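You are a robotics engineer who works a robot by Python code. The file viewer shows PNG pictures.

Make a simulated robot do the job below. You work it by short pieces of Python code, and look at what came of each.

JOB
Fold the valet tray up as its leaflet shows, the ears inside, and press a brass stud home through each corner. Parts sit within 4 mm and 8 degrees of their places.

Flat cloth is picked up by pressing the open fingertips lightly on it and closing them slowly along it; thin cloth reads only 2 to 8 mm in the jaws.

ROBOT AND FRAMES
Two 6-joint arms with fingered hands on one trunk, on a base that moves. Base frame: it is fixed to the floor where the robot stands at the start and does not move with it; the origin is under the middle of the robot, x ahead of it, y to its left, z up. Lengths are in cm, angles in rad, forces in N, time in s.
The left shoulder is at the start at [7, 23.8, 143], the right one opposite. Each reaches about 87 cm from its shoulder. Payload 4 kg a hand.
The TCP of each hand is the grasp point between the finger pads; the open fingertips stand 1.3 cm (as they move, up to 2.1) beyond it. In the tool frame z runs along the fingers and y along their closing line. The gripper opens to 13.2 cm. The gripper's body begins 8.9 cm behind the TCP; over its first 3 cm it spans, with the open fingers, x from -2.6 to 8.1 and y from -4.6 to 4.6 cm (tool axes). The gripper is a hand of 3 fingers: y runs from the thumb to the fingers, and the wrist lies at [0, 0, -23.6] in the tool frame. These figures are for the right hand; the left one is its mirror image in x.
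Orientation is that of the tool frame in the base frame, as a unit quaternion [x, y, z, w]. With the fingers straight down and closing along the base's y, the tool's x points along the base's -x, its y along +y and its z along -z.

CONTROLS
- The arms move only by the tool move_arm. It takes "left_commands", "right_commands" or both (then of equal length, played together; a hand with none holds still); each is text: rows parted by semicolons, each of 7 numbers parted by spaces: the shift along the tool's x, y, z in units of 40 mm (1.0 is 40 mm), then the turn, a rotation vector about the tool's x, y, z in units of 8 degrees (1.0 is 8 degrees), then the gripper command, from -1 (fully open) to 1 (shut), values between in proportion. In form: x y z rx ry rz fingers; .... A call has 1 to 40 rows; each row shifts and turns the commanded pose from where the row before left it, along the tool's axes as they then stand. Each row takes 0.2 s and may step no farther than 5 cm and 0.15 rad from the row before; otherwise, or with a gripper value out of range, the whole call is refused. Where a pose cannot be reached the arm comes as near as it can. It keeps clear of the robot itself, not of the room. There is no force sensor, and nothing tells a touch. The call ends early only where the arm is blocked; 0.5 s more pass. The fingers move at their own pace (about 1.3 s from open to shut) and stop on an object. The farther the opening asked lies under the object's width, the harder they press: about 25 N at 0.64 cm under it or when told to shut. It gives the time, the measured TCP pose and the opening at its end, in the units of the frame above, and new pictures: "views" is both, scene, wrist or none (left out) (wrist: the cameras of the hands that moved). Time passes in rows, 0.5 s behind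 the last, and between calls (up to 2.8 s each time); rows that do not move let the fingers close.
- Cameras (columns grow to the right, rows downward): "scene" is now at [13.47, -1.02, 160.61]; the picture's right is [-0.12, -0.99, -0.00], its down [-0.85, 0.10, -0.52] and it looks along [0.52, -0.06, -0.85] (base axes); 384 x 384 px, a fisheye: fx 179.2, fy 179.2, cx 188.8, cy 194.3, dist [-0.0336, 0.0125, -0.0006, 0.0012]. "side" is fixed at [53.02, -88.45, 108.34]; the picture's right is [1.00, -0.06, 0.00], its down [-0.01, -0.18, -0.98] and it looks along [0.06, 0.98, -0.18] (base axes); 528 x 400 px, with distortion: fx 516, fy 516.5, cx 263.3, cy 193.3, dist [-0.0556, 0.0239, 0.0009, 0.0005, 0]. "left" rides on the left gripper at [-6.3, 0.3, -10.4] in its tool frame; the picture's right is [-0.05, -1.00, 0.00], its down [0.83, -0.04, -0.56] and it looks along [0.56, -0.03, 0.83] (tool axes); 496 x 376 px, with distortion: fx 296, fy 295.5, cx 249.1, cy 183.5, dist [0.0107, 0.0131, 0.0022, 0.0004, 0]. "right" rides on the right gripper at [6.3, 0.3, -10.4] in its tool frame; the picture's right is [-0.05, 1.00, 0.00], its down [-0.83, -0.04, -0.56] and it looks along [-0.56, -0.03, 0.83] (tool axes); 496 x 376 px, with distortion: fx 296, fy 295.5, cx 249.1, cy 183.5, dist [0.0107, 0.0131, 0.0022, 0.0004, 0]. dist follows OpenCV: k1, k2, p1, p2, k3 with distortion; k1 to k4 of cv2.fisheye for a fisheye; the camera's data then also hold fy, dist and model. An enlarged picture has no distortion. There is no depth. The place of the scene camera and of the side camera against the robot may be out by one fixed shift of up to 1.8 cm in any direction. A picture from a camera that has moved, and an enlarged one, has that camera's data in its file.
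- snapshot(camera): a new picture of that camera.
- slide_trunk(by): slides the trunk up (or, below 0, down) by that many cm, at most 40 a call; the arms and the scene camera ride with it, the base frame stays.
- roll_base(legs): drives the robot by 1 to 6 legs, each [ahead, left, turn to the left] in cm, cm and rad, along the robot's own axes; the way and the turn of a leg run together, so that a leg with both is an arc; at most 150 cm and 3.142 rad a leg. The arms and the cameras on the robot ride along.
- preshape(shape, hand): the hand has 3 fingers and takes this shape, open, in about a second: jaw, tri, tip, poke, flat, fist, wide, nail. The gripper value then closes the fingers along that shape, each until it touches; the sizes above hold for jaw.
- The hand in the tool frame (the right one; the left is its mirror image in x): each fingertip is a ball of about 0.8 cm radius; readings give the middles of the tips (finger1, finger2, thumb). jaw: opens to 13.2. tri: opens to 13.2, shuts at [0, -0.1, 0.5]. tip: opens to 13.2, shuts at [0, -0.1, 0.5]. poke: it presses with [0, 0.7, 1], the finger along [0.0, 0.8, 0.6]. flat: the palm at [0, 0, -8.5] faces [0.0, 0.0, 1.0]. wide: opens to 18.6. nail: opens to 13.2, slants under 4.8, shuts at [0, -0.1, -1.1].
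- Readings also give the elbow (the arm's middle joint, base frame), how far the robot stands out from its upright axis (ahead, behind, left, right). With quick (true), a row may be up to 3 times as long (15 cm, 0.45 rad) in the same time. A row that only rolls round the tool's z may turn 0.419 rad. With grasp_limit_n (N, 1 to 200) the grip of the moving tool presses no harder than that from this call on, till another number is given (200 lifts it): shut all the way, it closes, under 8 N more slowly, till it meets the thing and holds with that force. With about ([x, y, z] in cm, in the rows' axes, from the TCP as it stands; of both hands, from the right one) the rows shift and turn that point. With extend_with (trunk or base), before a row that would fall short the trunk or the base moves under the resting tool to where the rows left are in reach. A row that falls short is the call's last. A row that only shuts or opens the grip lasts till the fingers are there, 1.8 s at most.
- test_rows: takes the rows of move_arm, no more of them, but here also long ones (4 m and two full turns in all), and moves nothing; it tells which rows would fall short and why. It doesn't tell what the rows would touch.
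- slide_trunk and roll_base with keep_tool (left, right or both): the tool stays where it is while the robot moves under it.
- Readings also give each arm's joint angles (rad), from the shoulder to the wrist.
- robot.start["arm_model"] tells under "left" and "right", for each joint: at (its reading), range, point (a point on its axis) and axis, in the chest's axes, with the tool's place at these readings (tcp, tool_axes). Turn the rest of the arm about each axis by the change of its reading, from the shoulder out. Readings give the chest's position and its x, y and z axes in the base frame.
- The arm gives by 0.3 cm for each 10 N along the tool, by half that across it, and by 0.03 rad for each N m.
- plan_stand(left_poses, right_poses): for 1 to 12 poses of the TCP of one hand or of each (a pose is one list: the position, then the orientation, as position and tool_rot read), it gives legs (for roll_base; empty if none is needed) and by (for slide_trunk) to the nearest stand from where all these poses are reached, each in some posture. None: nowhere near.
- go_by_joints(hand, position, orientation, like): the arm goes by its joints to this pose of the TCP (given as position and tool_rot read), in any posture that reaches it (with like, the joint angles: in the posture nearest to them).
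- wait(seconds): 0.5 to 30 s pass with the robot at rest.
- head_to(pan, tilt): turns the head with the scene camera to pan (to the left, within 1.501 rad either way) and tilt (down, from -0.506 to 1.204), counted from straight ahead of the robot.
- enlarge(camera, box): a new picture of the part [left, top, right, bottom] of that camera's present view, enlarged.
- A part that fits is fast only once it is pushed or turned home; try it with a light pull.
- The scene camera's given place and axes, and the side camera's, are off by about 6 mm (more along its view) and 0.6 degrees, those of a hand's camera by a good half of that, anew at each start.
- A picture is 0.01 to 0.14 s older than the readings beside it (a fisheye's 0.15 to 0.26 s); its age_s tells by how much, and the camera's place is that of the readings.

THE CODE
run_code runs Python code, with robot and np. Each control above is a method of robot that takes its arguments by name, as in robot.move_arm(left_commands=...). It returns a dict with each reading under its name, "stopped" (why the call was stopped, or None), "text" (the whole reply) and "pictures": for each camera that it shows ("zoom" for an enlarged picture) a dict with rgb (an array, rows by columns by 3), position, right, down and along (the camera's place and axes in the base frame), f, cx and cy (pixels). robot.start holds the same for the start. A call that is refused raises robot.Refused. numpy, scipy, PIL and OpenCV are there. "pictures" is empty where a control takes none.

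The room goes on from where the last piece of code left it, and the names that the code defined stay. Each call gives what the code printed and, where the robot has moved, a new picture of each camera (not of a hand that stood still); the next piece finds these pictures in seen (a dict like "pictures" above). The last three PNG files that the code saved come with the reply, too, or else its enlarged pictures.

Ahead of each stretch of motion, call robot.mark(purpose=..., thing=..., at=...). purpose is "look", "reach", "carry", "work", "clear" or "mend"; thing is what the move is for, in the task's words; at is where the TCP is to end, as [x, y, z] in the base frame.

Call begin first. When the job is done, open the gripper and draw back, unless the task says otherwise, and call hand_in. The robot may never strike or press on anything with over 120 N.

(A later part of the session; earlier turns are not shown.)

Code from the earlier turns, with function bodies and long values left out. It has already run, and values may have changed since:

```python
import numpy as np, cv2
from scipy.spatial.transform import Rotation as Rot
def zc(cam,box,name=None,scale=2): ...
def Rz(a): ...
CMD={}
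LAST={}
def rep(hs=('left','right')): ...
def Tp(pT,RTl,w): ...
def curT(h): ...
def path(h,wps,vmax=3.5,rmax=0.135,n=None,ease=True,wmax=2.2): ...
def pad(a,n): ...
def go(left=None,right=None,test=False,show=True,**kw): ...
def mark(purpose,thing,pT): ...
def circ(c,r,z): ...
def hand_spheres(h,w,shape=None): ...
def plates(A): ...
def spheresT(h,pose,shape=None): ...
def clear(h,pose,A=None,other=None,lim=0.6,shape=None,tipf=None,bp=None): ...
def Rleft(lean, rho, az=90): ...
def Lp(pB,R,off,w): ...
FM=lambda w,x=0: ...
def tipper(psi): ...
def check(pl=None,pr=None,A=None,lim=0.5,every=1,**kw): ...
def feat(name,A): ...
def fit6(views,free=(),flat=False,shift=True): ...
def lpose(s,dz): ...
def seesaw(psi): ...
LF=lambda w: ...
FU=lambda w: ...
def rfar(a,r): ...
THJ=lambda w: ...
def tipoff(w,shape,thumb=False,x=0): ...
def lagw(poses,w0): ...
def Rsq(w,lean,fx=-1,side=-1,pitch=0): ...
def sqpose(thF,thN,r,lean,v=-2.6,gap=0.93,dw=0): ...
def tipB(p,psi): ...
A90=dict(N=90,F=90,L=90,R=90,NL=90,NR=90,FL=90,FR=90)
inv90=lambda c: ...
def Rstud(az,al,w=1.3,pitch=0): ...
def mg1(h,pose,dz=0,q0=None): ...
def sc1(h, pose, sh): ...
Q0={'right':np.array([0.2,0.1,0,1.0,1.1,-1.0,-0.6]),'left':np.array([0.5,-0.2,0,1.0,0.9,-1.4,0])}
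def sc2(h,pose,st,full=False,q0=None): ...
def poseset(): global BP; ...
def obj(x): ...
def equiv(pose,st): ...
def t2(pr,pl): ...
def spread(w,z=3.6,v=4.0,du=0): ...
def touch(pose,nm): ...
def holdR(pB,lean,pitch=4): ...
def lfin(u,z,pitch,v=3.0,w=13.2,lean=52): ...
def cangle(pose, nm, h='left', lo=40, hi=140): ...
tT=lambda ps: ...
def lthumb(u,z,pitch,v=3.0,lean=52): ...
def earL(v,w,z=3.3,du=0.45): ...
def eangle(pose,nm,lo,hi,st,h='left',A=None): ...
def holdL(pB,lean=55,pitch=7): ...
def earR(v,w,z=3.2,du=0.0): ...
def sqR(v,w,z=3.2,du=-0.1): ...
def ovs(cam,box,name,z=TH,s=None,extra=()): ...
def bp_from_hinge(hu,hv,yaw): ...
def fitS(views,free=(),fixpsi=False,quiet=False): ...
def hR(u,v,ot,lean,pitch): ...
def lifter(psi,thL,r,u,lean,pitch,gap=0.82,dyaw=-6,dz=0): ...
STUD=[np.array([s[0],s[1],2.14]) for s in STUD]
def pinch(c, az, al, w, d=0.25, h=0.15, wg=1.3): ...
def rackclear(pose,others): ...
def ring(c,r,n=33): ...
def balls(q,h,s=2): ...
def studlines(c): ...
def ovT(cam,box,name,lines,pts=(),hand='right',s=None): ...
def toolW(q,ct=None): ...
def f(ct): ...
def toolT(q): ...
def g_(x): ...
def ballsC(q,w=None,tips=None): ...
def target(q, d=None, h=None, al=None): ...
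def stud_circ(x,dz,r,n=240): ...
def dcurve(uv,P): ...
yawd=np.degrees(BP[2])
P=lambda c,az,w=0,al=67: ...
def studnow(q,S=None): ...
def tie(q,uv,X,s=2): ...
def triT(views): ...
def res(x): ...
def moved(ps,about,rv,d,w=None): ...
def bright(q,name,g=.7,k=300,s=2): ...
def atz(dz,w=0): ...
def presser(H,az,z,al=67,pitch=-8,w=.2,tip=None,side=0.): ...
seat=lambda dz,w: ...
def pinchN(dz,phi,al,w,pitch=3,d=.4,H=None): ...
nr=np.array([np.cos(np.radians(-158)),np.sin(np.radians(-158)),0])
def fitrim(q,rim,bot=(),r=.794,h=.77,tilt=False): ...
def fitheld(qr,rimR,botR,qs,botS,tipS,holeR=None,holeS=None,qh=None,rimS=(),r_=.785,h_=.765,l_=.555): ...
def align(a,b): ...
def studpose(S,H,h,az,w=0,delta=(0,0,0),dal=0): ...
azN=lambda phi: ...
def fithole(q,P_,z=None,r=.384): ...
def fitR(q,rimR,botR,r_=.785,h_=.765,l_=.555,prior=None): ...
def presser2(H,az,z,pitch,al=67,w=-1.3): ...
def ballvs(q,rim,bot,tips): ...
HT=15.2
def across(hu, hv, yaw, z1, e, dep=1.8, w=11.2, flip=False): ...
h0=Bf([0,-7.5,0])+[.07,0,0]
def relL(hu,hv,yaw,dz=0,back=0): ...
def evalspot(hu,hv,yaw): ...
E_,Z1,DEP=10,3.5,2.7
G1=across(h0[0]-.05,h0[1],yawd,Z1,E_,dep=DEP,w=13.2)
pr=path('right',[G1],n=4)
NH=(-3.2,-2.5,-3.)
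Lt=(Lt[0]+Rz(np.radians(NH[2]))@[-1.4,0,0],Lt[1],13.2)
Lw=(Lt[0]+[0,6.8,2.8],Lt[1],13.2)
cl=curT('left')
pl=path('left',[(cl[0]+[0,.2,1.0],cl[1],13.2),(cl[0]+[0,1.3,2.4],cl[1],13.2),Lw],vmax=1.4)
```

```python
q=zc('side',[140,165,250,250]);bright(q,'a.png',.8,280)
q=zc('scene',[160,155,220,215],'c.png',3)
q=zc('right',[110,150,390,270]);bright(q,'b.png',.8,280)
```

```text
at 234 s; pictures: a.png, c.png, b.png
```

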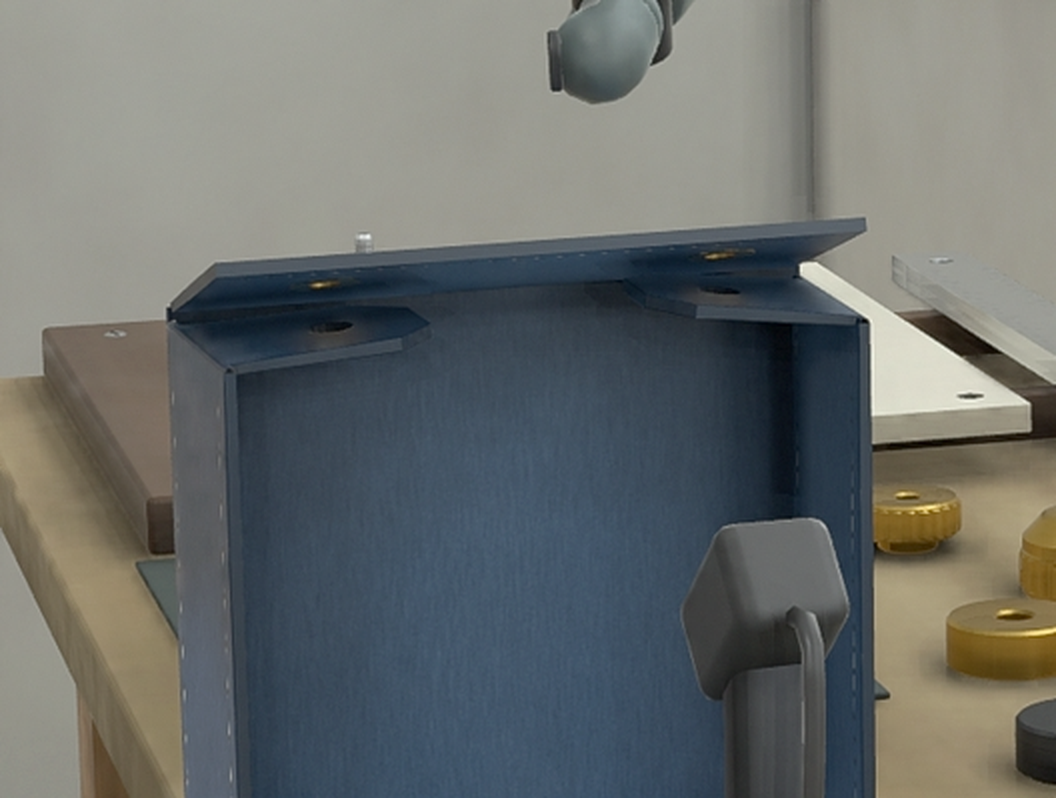

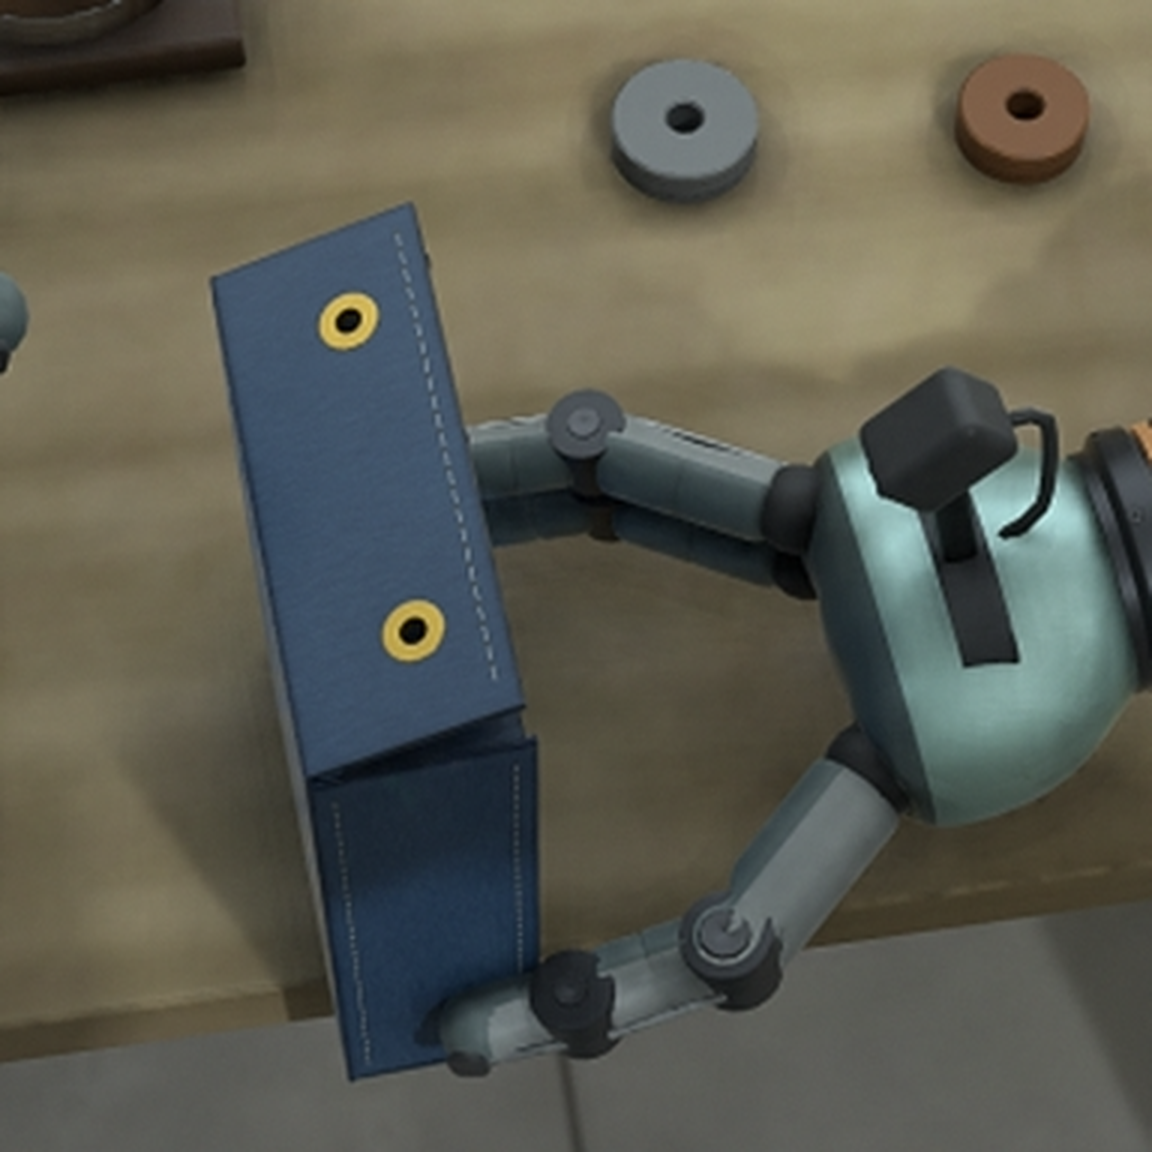

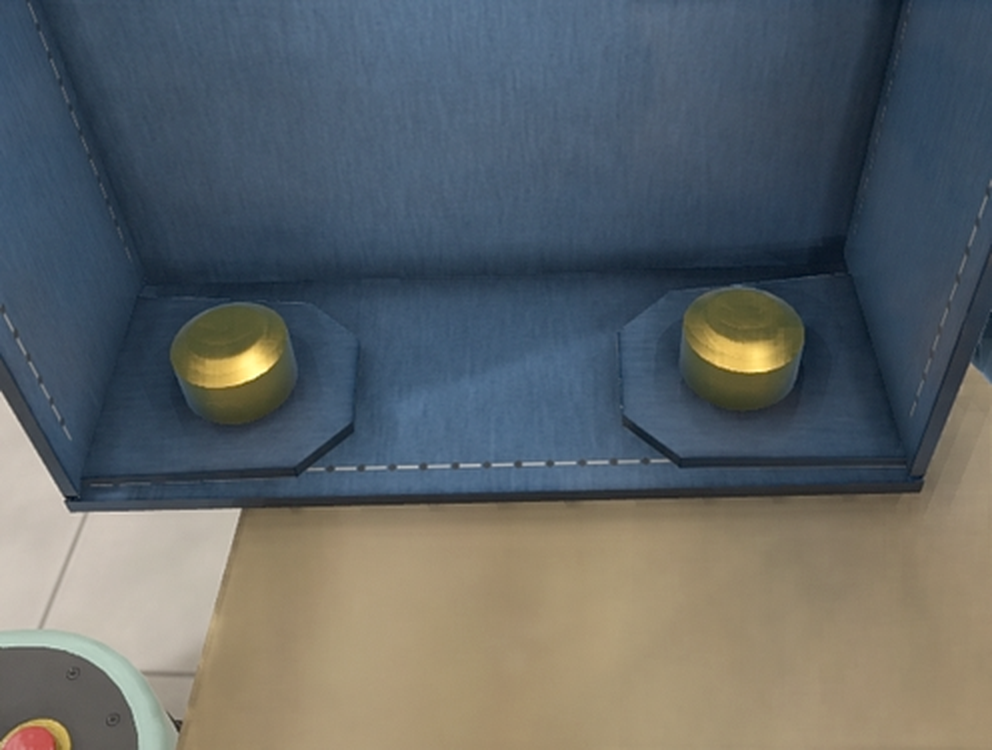

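```python
cur=curT('right');hA=np.array([h0[0]-.05,h0[1],0]);QA=Rz(np.radians(yawd));CA=hA+QA@[0,-2.1,HT/2]
rel_p=QA.T@(cur[0]-CA);rel_R=QA.T@cur[1]
def held(C,yaw,th,tilt=0):
    Q=Rz(np.radians(yaw))@Rot.from_euler('x',tilt,degrees=True).as_matrix()@Rot.from_euler('y',th,degrees=True).as_matrix();return (np.array(C)+Q@rel_p,Q@rel_R,0),Q
CB=np.array([NH[0],NH[1],0])+Rz(np.radians(NH[2]))@[0,-2.1,HT/2]
corn=np.array([[sx*5.65,y,z] for sx in(-1,1) for y,z in((2.2,-7.6),(-2.1,-7.6),(2.2,7.6),(-2.1,7.4),(-1.8,9.3))])
ths=[0,0,2,7,15,23.3,31.6,40,48.3,56.6,65,73.3,81.6,90,98.3,106.6,115,123.3,131.6,140,148.3,156.6,164.5,171.5,177,180]
pr=[]
for i,th in enumerate(ths):
    s=np.clip(th/170,0,1);s=s*s*(3-2*s);z=np.interp(th,[0,2,7,23,40,150,165,180],[.5,1.7,2.5,3.6,4,4.4,3.9,2.6])+(.5 if i==1 else 0)-(0.1 if i==0 else 0)
    C=CA+(CB+[0,-.2,0]-CA)*s+[0,0,z];ps,Q=held(C,yawd+(NH[2]-yawd)*s,th);pr.append(Tp(*ps))
    cz=corn@Q.T+C;print(th,np.round(cz[:,2].min(),1),np.round([cz[:,0].min(),cz[:,0].max(),cz[:,1].max()],1),end=' | ')
print();check(None,[(p[0],p[1],10.9) for p in pr],None,lim=1.2);go(right=pr,test=True);
```

```text
0 0.4 [-12.2  -0.7  -1.7] | 0 1.0 [-12.2  -0.7  -1.7] | 2 1.5 [-12.5  -0.4  -1.6] | 7 1.9 [-13.1   0.3  -1.6] | 15 1.8 [-13.9   1.5  -1.6] | 23.3 2.0 [-14.6   2.6  -1.6] | 31.6 2.0 [-15.1   3.5  -1.7] | 40 2.1 [-15.3   4.3  -1.7] | 48.3 2.4 [-15.3   4.9  -1.8] | 56.6 2.8 [-15.2   5.2  -1.9] | 65 3.4 [-14.7   5.4  -2. ] | 73.3 4.1 [-14.1   5.3  -2.1] | 81.6 5.1 [-13.3   5.   -2.2] | 90 6.1 [-12.4   4.5  -2.2] | 98.3 4.9 [-12.9   5.5  -2.2] | 106.6 3.8 [-13.2   6.2  -2.2] | 115 2.8 [-13.4   6.7  -2.2] | 123.3 2.1 [-13.4   6.9  -2.1] | 131.6 1.5 [-13.2   6.9  -2.1] | 140 1.2 [-12.9   6.6  -2.1] | 148.3 1.1 [-12.3   6.1  -2.1] | 156.6 1.0 [-11.7   5.4  -2.2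] | 164.5 1.0 [-10.9   4.5  -2.2] | 171.5 0.9 [-10.1   3.5  -2.2] | 177 0.9 [-9.5  2.8 -2.3] | 180 0.9 [-9.1  2.4 -2.3] | 
R {'err': np.float64(0.0), 'j2': np.float64(0.302), 'lim': [1.26, 0.55, 1.1, 0.93, 0.31, 0.1], 'step': np.float64(0.16), 'qend': [0.15, 0.17, 1.19, 1.93, -1.54, 2.91]}
26 rows: every row is in reach
right fingertips at the last pose, as now bent (base frame): [[43.6, -8.5, 91.1], [43.8, -8.9, 93.5], [55.7, -5.7, 92.3]]
at 234 s; pictures: scene, side
```

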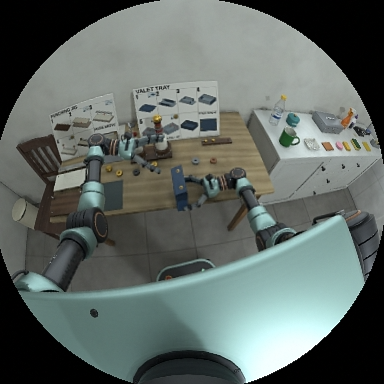

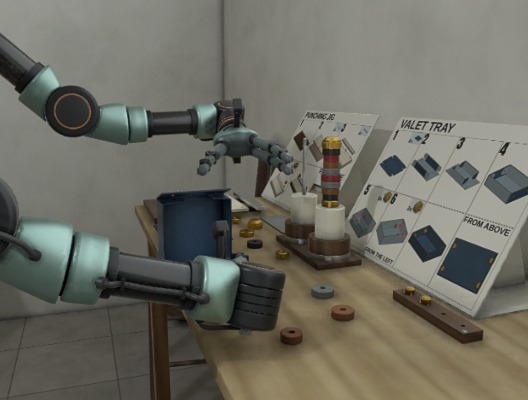

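```python
mark('carry','valet tray: turn it onto its other end',tT(pr[-1])[0]-[0,0,2.6])
r=go(right=pr)
```

```text
right T [-3.225 -6.028 14.1  ] err [ 0.145 -0.091 -0.104] rot err deg [ 0.313  0.088 -0.17 ] w 10.73 tips [[1.24, 6.22, 0.45], [-1.19, 6.14, 0.49], [-0.02, -6.18, 0.53]] q [0.143, 0.175, 0.0, 1.203, 1.937, -1.538, 2.909]
t 239.8 chest [2.45, -17.65, 128.69] base [2.49, -17.82, 0.388]
at 240 s; pictures: scene, right, side
```

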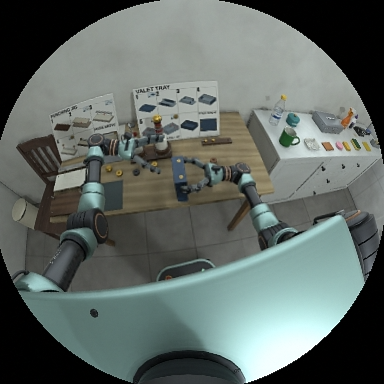

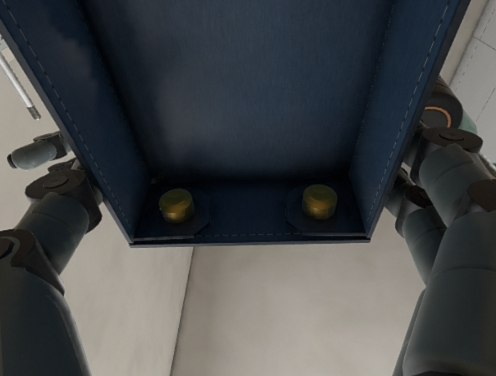

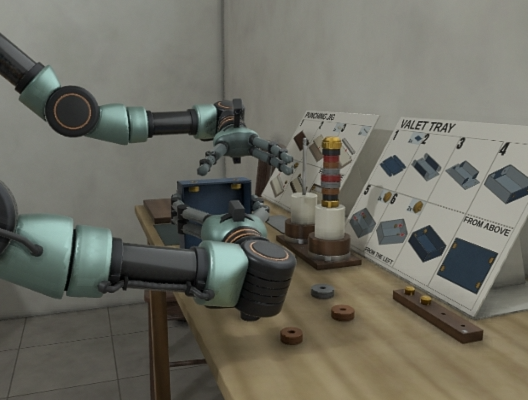

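```python
qs=zc('side',[140,160,270,305]);bright(qs,'a.png',.8,280)
qc=zc('scene',[155,150,225,220],'c.png',3)
qw=zc('right',[0,0,496,376]);bright(qw,'b.png',.8,280)
```

```text
at 240 s; pictures: a.png, c.png, b.png
```

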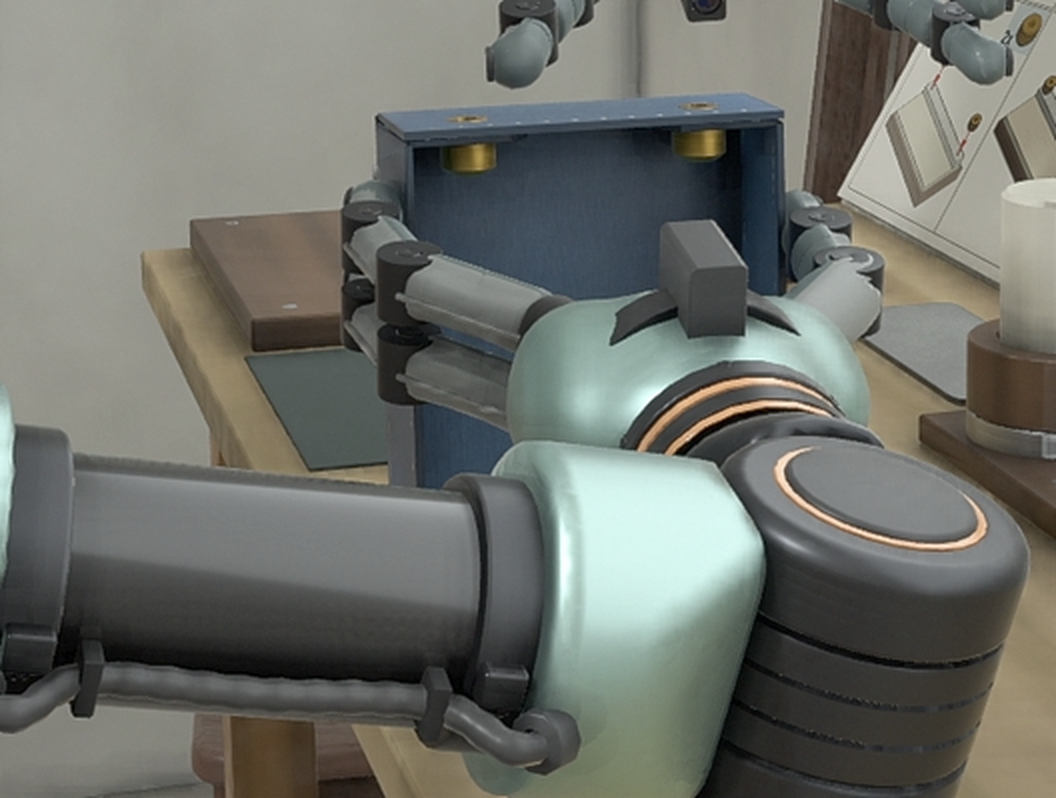

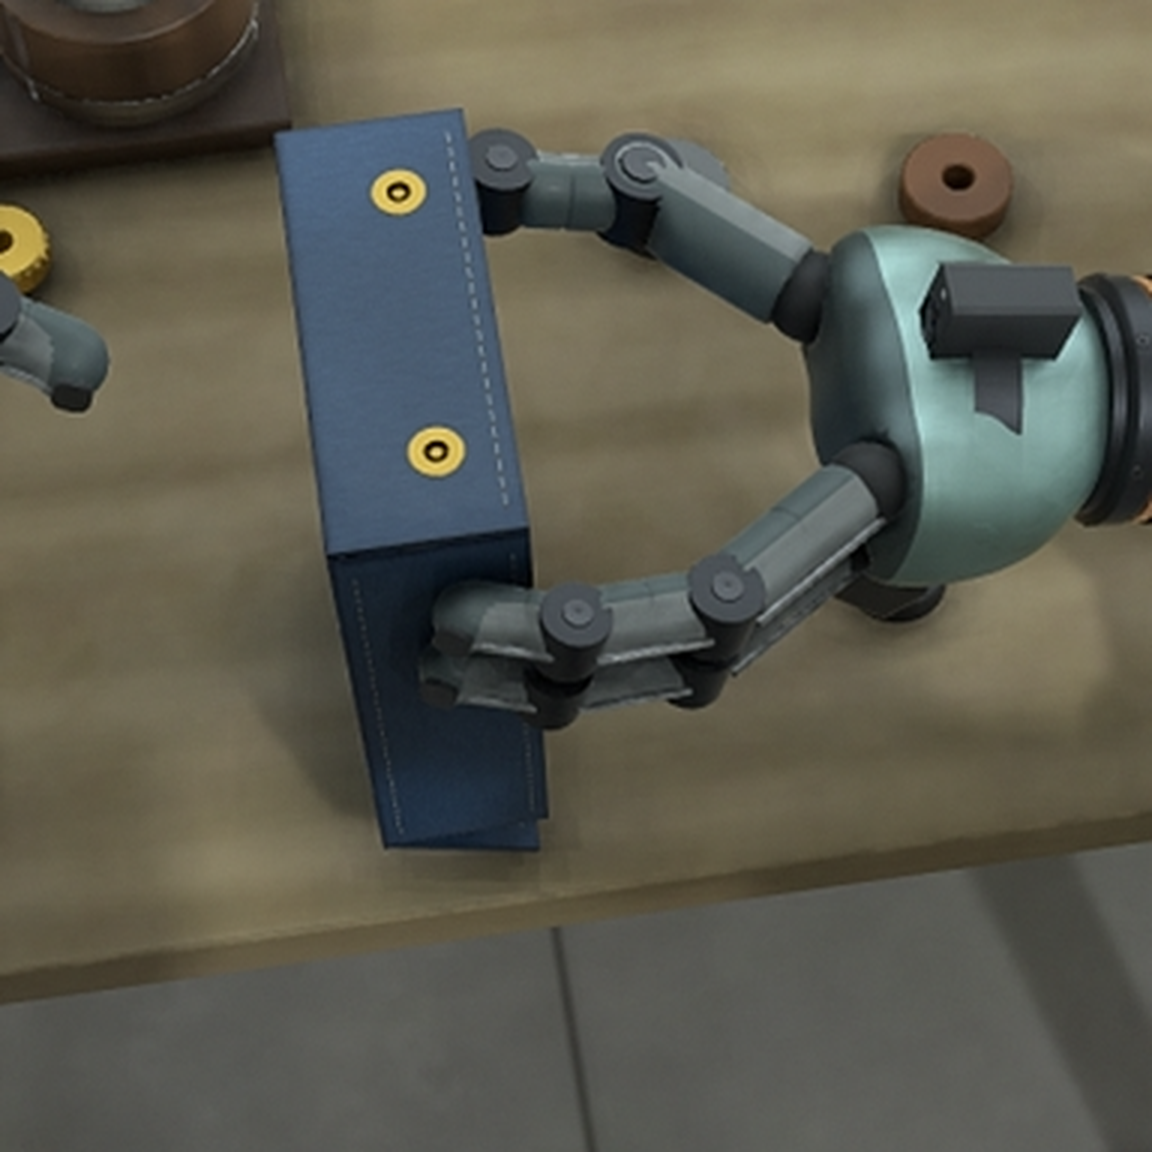

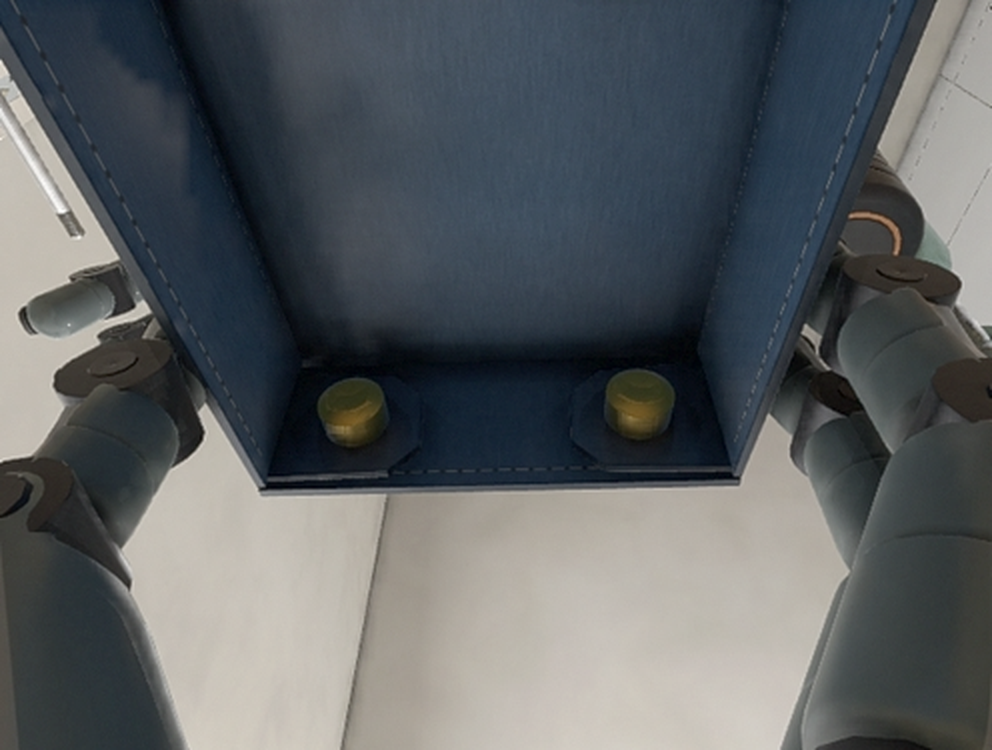

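```python
pr=[Tp(*held(CB+[0,dv,z],NH[2],180)[0]) for dv,z in ((-.2,2.1),(-.2,1.5),(-.1,.9),(-.03,.45),(0,.18),(0,.05))]
cl=curT('left');Lh=(Lt[0]+[0,0,.8],Lt[1],13.2)
pl=[Tp(*cl)]*2+path('left',[(Lt[0]+[0,1.8,1.9],Lt[1],13.2),Lh],n=6)
for a,b in zip(pl,pad(pr,len(pl))):
    th=tT(a)[0]+tT(a)[1]@[0,-7.5,.45];print(np.round(th,1),round(tT(b)[0][2]-tT(pr[-1])[0][2]+15.25,1))
check(pl,[(p[0],p[1],10.9) for p in pr],None,lim=1.3);go(left=pl,right=pr,test=True)
mark('carry','valet tray: stand it on its loose end',tT(pr[-1])[0])
r=go(left=pl,right=pr)
```

```text
[-3.2  2.2 18.4] 17.3
[-3.2  2.2 18.4] 16.7
[-3.2  1.6 18.3] 16.1
[-3.2  0.1 18. ] 15.7
[-3.2 -1.4 17.8] 15.4
[-3.2 -3.  17.4] 15.2
[-3.2 -4.  16.8] 15.2
[-3.2 -4.6 16.4] 15.2
3 right {'blkR': (1.13, 'cam')}
4 right {'table': (1.25, 'cam'), 'blkR': (0.96, 'cam')}
5 right {'table': (1.12, 'cam'), 'blkR': (0.87, 'cam')}
6 right {'table': (1.12, 'cam'), 'blkR': (0.87, 'cam')}
7 right {'table': (1.12, 'cam'), 'blkR': (0.87, 'cam')}
L {'err': np.float64(0.0), 'j2': np.float64(0.072), 'lim': [1.87, 0.21, 0.7, 1.65, 0.24, 2.84], 'step': np.float64(0.04), 'qend': [0.74, -0.19, 0.74, 1.12, -1.65, -0.16]}
R {'err': np.float64(0.0), 'j2': np.float64(0.307), 'lim': [1.31, 0.56, 1.03, 0.93, 0.44, 0.11], 'step': np.float64(0.03), 'qend': [0.19, 0.16, 1.06, 1.92, -1.57, 2.82]}
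8 rows: every row is in reach
left fingertips at the last pose, as now bent (base frame): [[64.2, -4.9, 96.2], [64.2, -4.2, 93.9], [49.4, -6.3, 94.4]]
right fingertips at the last pose, as now bent (base frame): [[43.6, -8.3, 88.6], [43.7, -8.7, 90.9], [55.6, -5.5, 89.8]]
left T [ 4.158 -5.404 16.79 ] err [-0.078  0.07  -0.088] rot err deg [ 0.18  -0.125 -0.027] w 13.19 tips [[-1.27, 7.39, 0.66], [1.16, 7.32, 0.59], [-0.02, -7.51, 0.48]] q [0.712, -0.19, 0.0, 0.787, 1.121, -1.662, -0.141]
right T [-3.256 -5.861 11.69 ] err [ 0.113 -0.124  0.036] rot err deg [ 0.172  0.007 -0.306] w 10.74 tips [[1.24, 6.22, 0.45], [-1.19, 6.14, 0.49], [-0.02, -6.18, 0.53]] q [0.18, 0.161, 0.0, 1.075, 1.923, -1.569, 2.824]
t 242.7 chest [2.43, -17.69, 128.7] base [2.49, -17.82, 0.388]
at 243 s; pictures: scene, right, left, side
```

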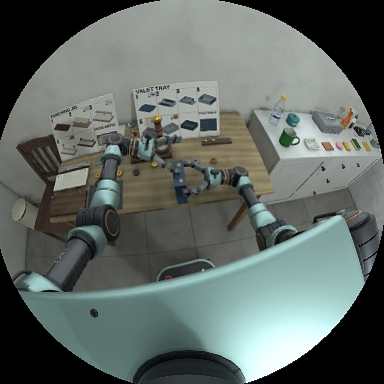

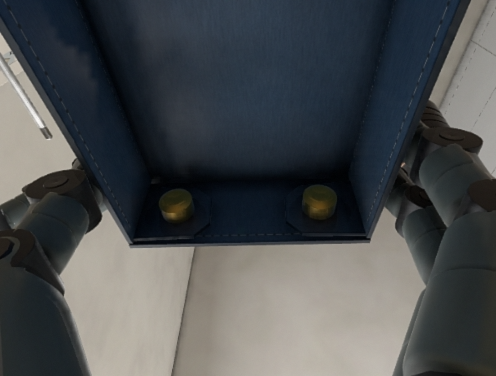

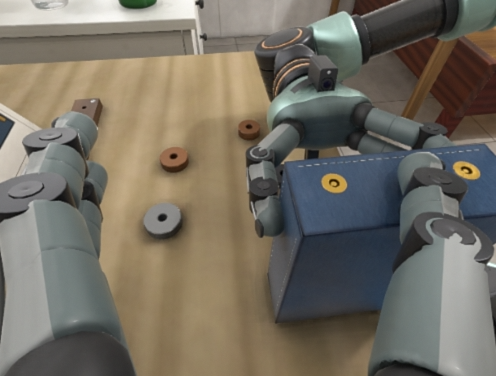

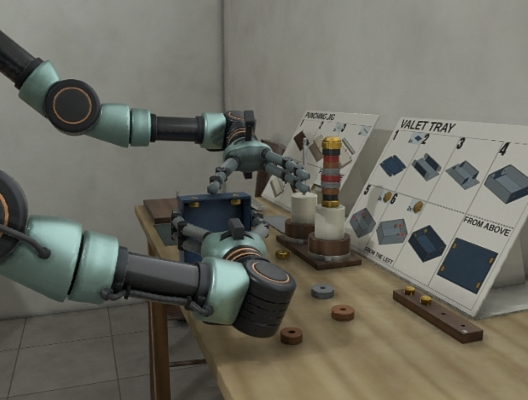

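```python
BP=bp_from_hinge(*NH);ANG=dict(A90);PSI=90
qc=ovs('scene',[155,150,225,220],'c.png')
qs=ovs('side',[140,160,270,305],'a.png')
ql=ovs('left',[150,0,496,376],'b.png')
```

```text
at 243 s; pictures: c.png, a.png, b.png
```

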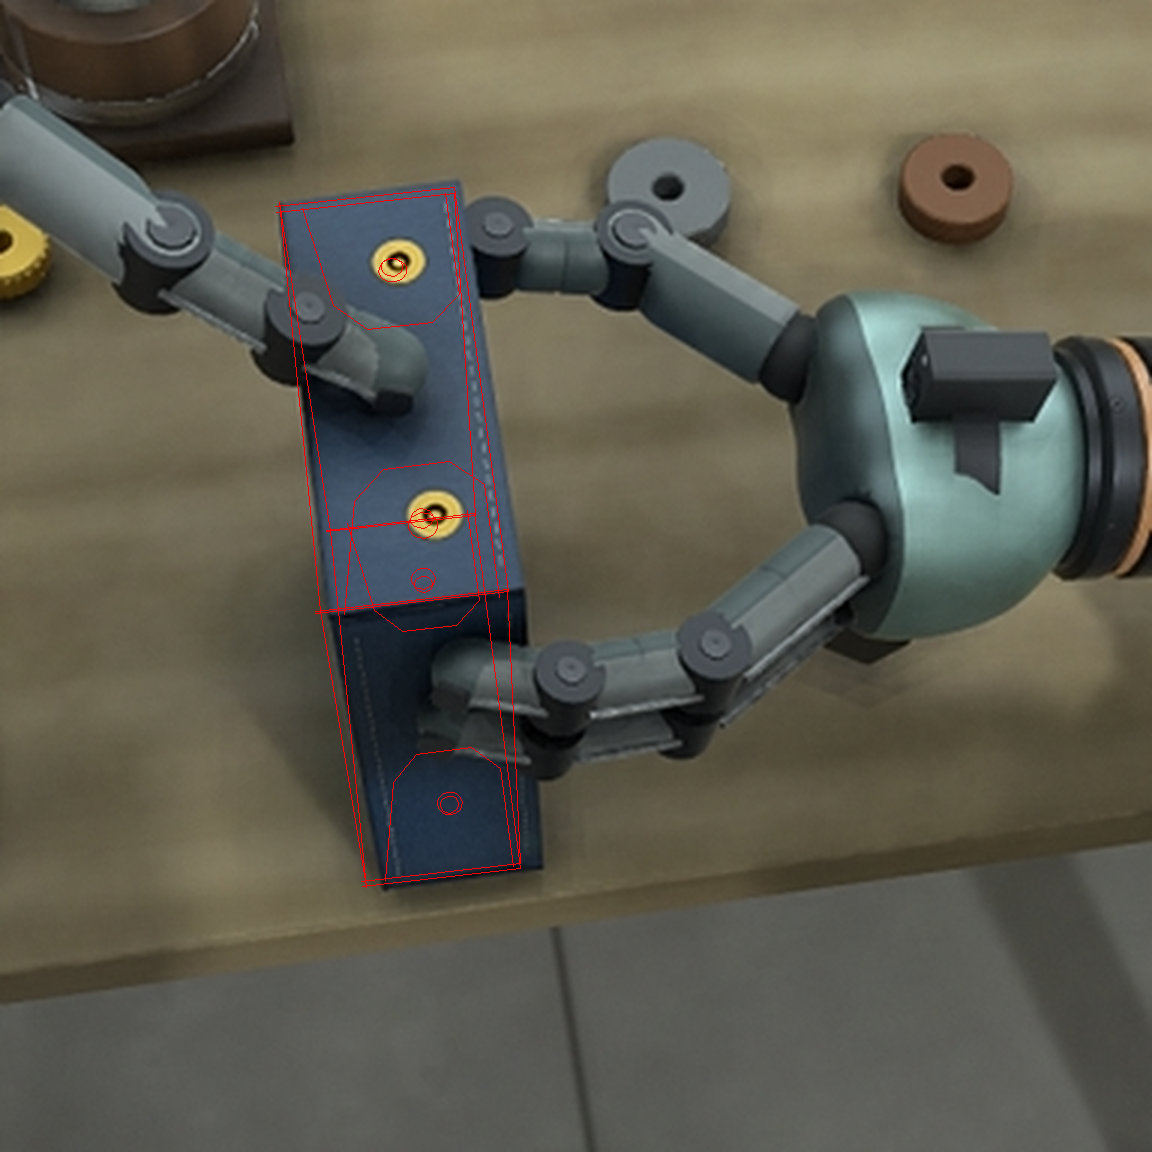

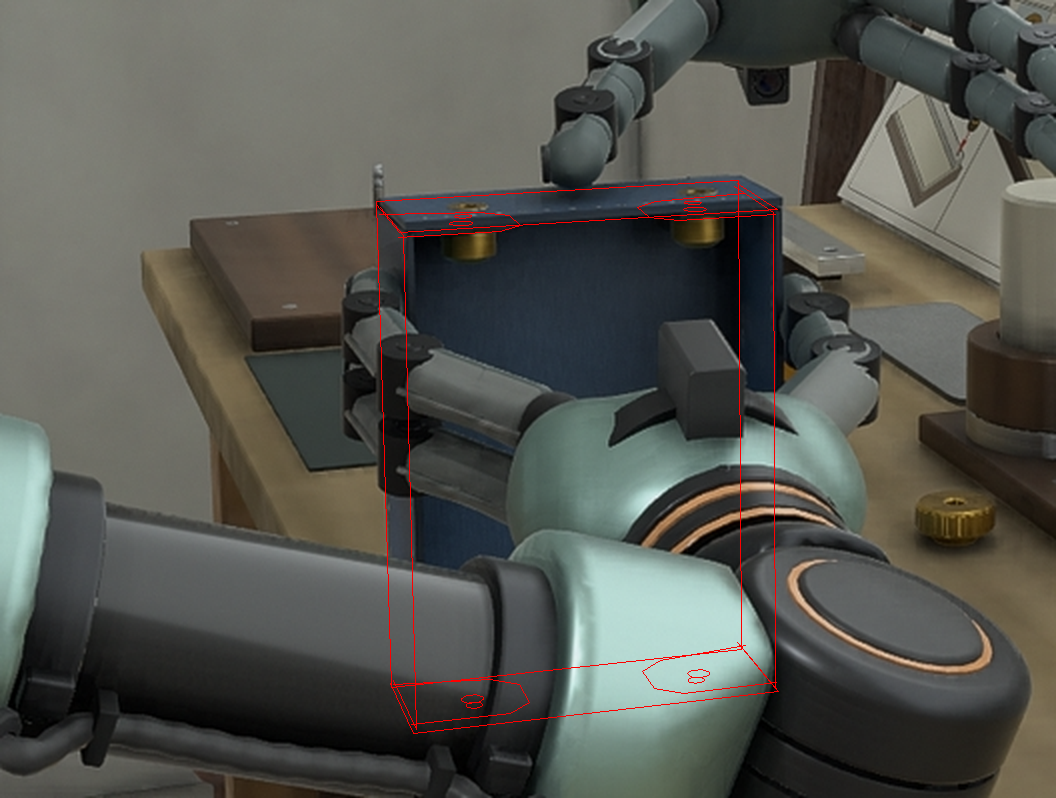

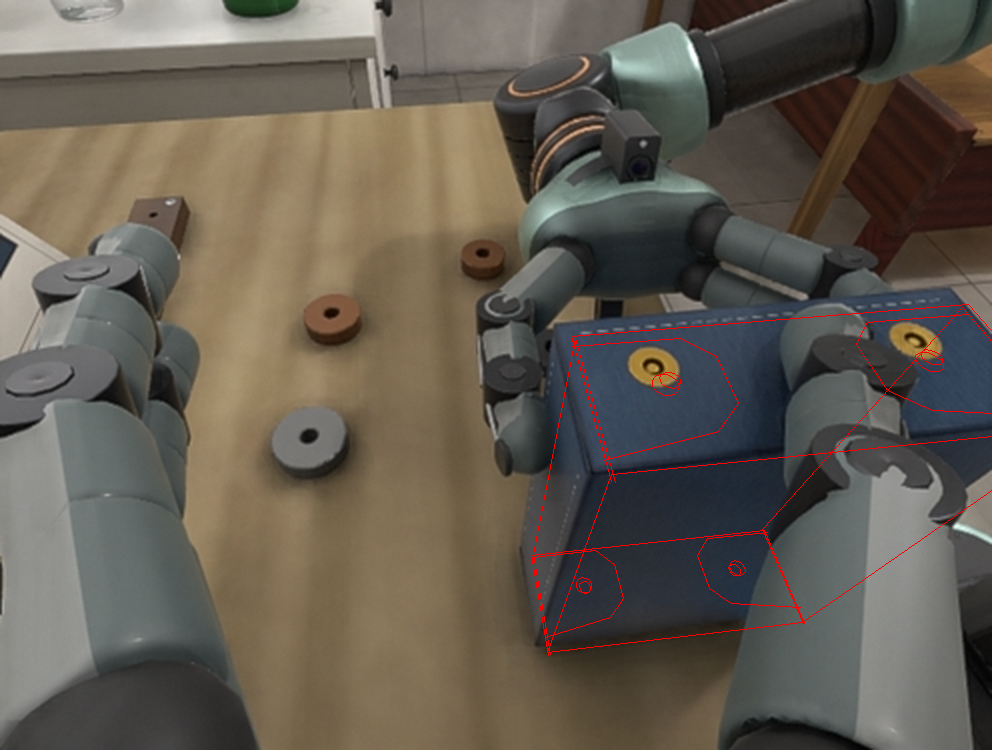

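```python
Lp=(Lt[0]+[0,-.25,.02],Lt[1],13.2)
pl=[Tp(Lp[0]+[0,0,d],Lp[1],13.2) for d in (.45,.18,0)]
mark('reach','valet tray: left thumb holds it down',Lp[0])
r=go(left=pl);rep(('right',))
```

```text
left T [ 4.168 -5.606 16.32 ] err [-0.067  0.118  0.222] rot err deg [0.067 0.369 0.039] w 13.19 tips [[-1.27, 7.39, 0.66], [1.16, 7.32, 0.59], [0.03, -7.5, 0.41]] q [0.726, -0.192, 0.0, 0.745, 1.122, -1.651, -0.159]
t 243.6 chest [2.48, -17.66, 128.72] base [2.49, -17.82, 0.388]
right T [-3.278 -5.896 11.68 ] err [ 0.092 -0.159  0.026] rot err deg [ 0.13   0.067 -0.236] w 10.74 tips [[1.24, 6.22, 0.45], [-1.19, 6.14, 0.49], [-0.02, -6.18, 0.53]] q [0.18, 0.161, 0.0, 1.072, 1.923, -1.571, 2.822]
t 243.6 chest [2.48, -17.66, 128.72] base [2.49, -17.82, 0.388]
at 244 s; pictures: scene, left, side
```

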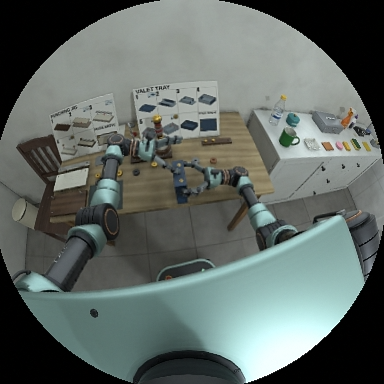

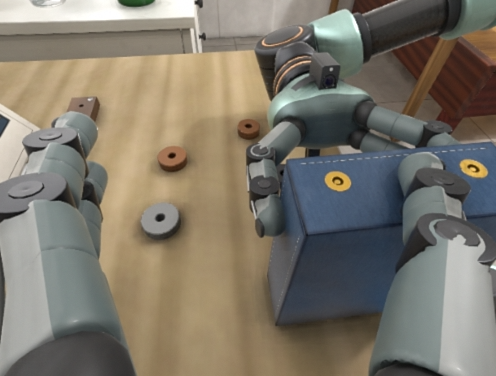

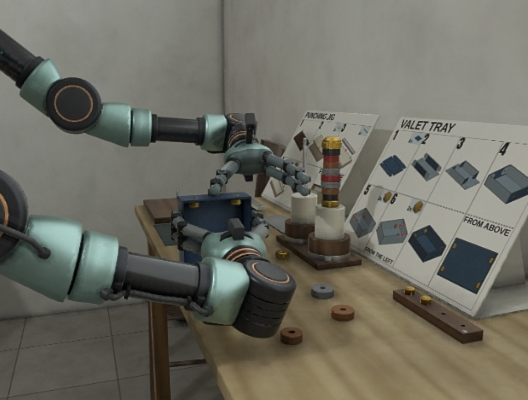

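```python
qs=zc('side',[195,180,235,210]);bright(qs,'a.png',.8,280)
qc=zc('scene',[170,190,200,212]);bright(qc,'c.png',.8,280,3)
ql=zc('left',[240,250,380,350]);bright(ql,'b.png',.8,280)
```

```text
at 244 s; pictures: a.png, c.png, b.png
```

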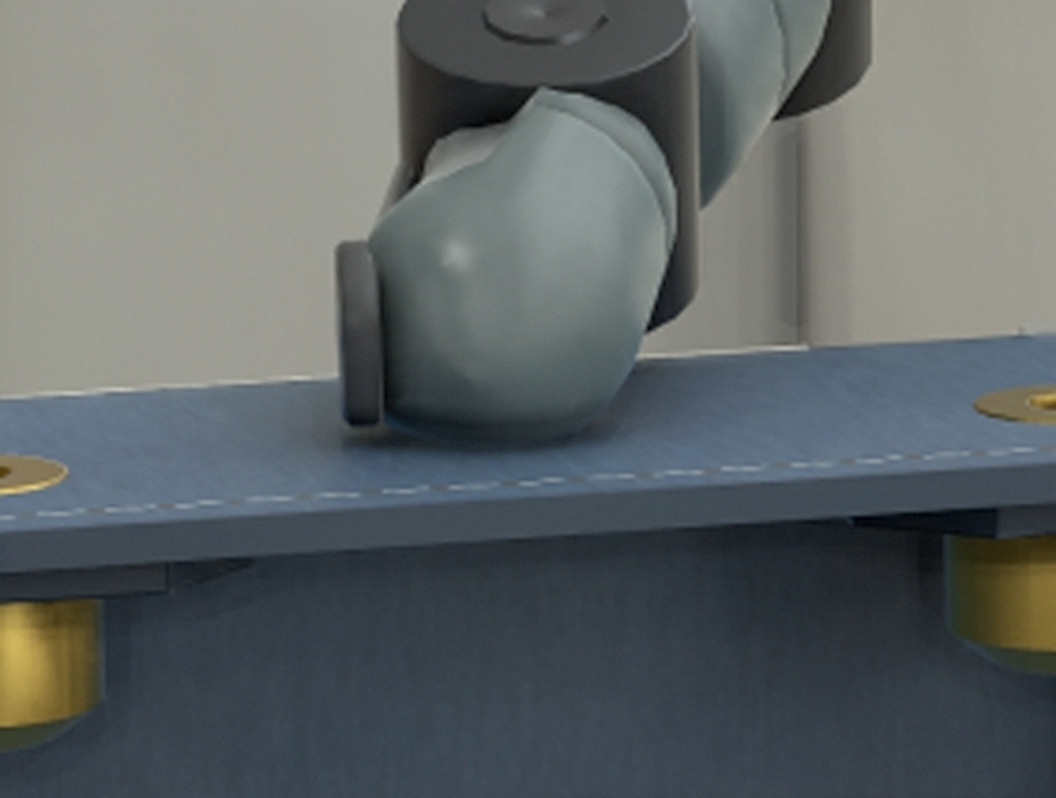

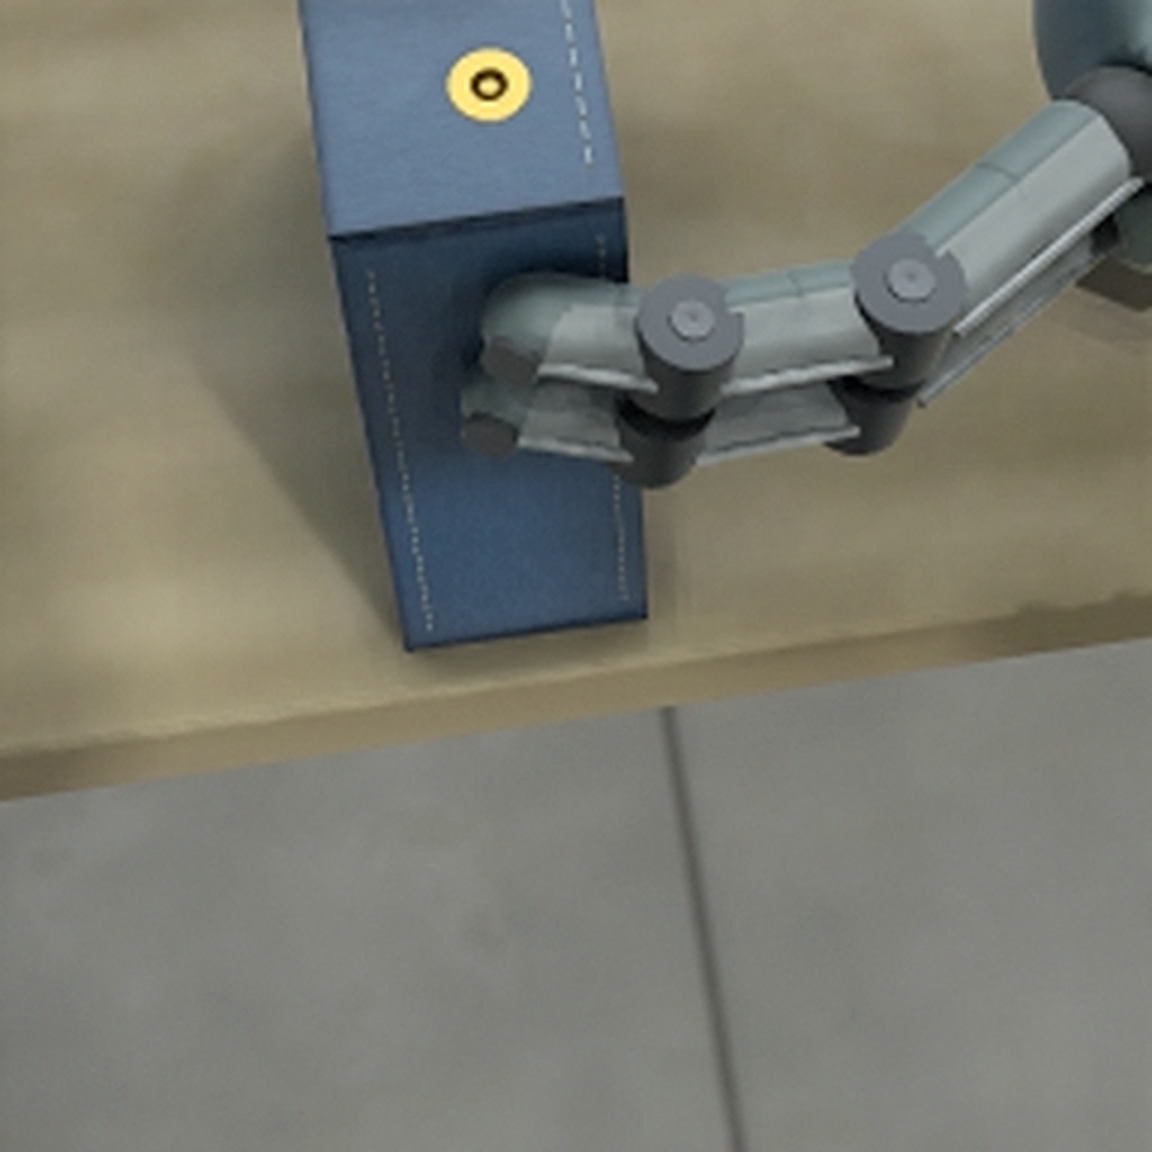

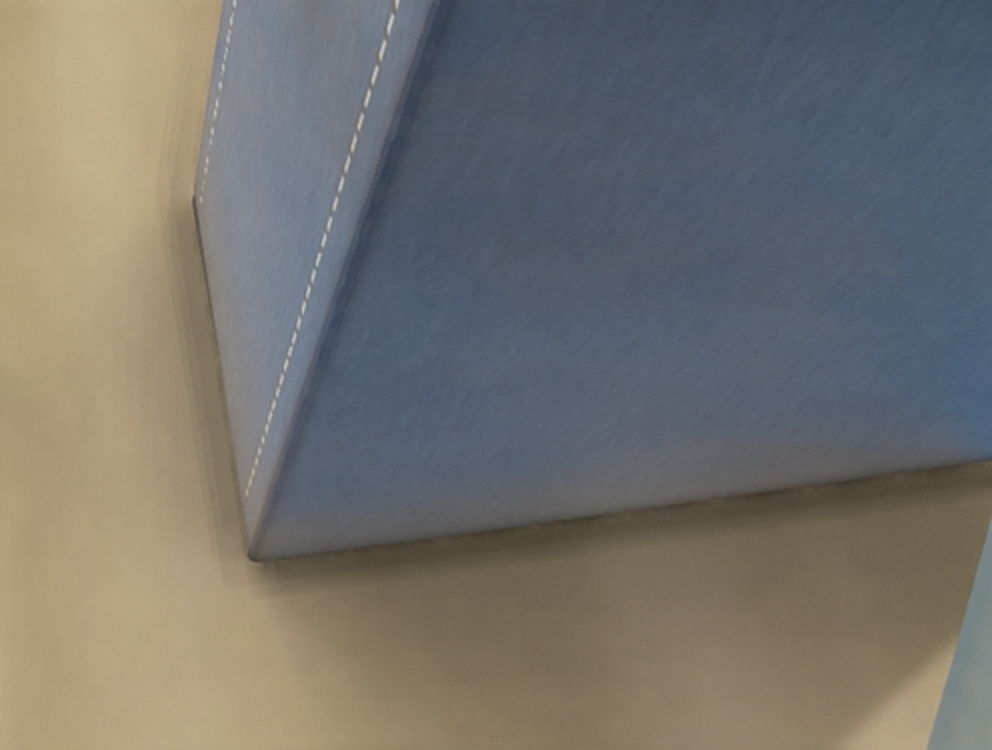

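```python
cur=curT('right');BP=bp_from_hinge(-3.15,-2.85,-3.)
Lr=np.array([-nr[1],nr[0],0])
def rackC(k): c=STUD[k]+[-.11,.33,0]+.2*nr+.08*Lr;c[2]=2.04;return c
C2=rackC(1);Rg=pinch(C2,-158,67,2.2,.3,.1)[1]
def Rroll(az,e,roll):
    a=np.radians(az);e=np.radians(e);zt=np.array([-np.cos(a)*np.cos(e),-np.sin(a)*np.cos(e),-np.sin(e)]);yt=np.array([-np.sin(a),np.cos(a),0]);R=np.c_[np.cross(yt,zt),yt,zt]
    return R@Rot.from_euler('z',roll,degrees=True).as_matrix()
print(np.round(Rot.from_matrix(cur[1].T@Rroll(-93,-10,180)).magnitude(),3),np.round(Rot.from_matrix(Rg.T@Rroll(-158,23,-22)).magnitude(),3))
o1=[Tp(cur[0],cur[1],13.2),Tp(cur[0]+[-.05,-1,.5],cur[1],13.2),Tp(cur[0]+[-.15,-2.8,1.2],cur[1],13.2)]
CM=dict(CMD);CMD['right']=list(o1[-1])
wps=[(np.array([-3,-11.5,13.4]),Rroll(-96,-7,165),12),(np.array([.5,-16,13]),Rroll(-108,3,110),7),(np.array([7,-20.5,10.5]),Rroll(-128,13,50),2.2),(np.array([14,-24.5,7]),Rroll(-148,20,0),2.2),pinch(C2+2.5*nr+[0,0,2.0],-158,67,2.2,.3,.1),pinch(C2+.5*nr+[0,0,.55],-158,67,2.2,.3,.1)]
mv=path('right',wps,vmax=3.2,rmax=.145);CMD['right']=CM['right']
pr=o1+mv+[Tp(*pinch(C2+[0,0,.1],-158,67,2.2,.3,.1))]
check(None,pr,A90,tipf=inv90,lim=1.0);print(len(pr))
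for ps in pr[-5:]: print(np.round(tT(ps)[0],2),rackclear(ps,[0]),rackclear(ps,[1]))
go(right=pr,test=True);
```

```text
0.0 0.002
0 right {'blkR': (0.87, 'cam'), 'wallF': (0.32, 'th dip'), 'wallN': (0.48, 'f+ mid')}
1 right {'blkR': (0.85, 'cam'), 'wallF': (0.68, 'th dist'), 'wallN': (0.79, 'f+ dist')}
R {'err': np.float64(0.0), 'j2': np.float64(0.307), 'lim': [1.17, 0.56, 0.9, 0.85, 0.42, 0.15], 'step': np.float64(0.13), 'qend': [0.37, 0.25, 0.94, 1.4, -0.45, -0.12]}
32
[ 16.52 -25.49   5.98] {'rack': (3.75, 'f- nail')} {'rack': (3.75, 'f- nail')}
[ 18.53 -26.28   5.16] {'rack': (2.36, 'f- nail')} {'rack': (2.36, 'f- nail')}
[ 20.25 -26.21   4.11] {'rack': (1.12, 'th nail')} {'rack': (1.12, 'th nail')}
[ 21.16 -25.84   3.4 ] {'rack': (0.28, 'th nail')} {'rack': (0.28, 'th nail'), 's1': (0.54, 'f- tip')}
[ 21.63 -25.65   2.95] {'rack': (-0.15, 'th tip'), 's0': (0.62, 'th nail')} {'rack': (-0.15, 'th tip'), 's1': (0.2, 'f- tip')}
32 rows: every row is in reach
right fingertips at the last pose, as now bent (base frame): [[84.3, -21.9, 83.9], [84.2, -23.1, 81.8], [75.5, -14.8, 78.6]]
at 244 s; pictures: scene, side
```

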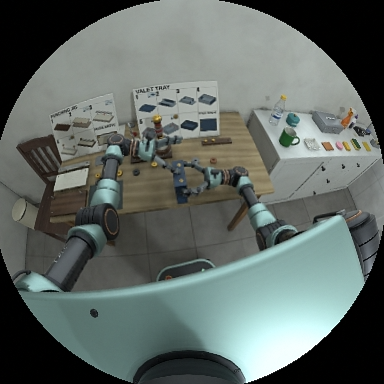

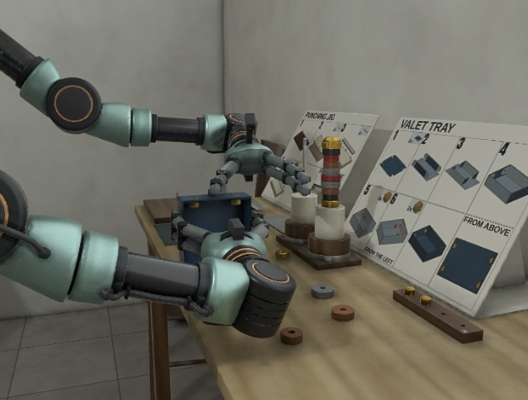

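```python
mark('clear','valet tray: right hand lets go',cur[0]);r=go(right=pr[:1],show=False,grasp_limit_n=15)
print(LAST['right_grip_width'])
mark('reach','third brass stud in the rack',tT(pr[-1])[0]);r=go(right=pr[1:])
```

```text
13.15
right T [ 21.628 -25.591   3.17 ] err [0.001 0.06  0.224] rot err deg [ 0.346 -0.215  0.037] w 2.1 tips [[1.27, 1.94, 0.6], [-1.27, 1.88, 0.59], [-0.03, -1.92, 0.4]] q [0.361, 0.253, 0.0, 0.948, 1.405, -0.456, -0.12]
t 251.7 chest [2.29, -17.62, 128.67] base [2.49, -17.82, 0.388]
at 252 s; pictures: scene, right, side
```

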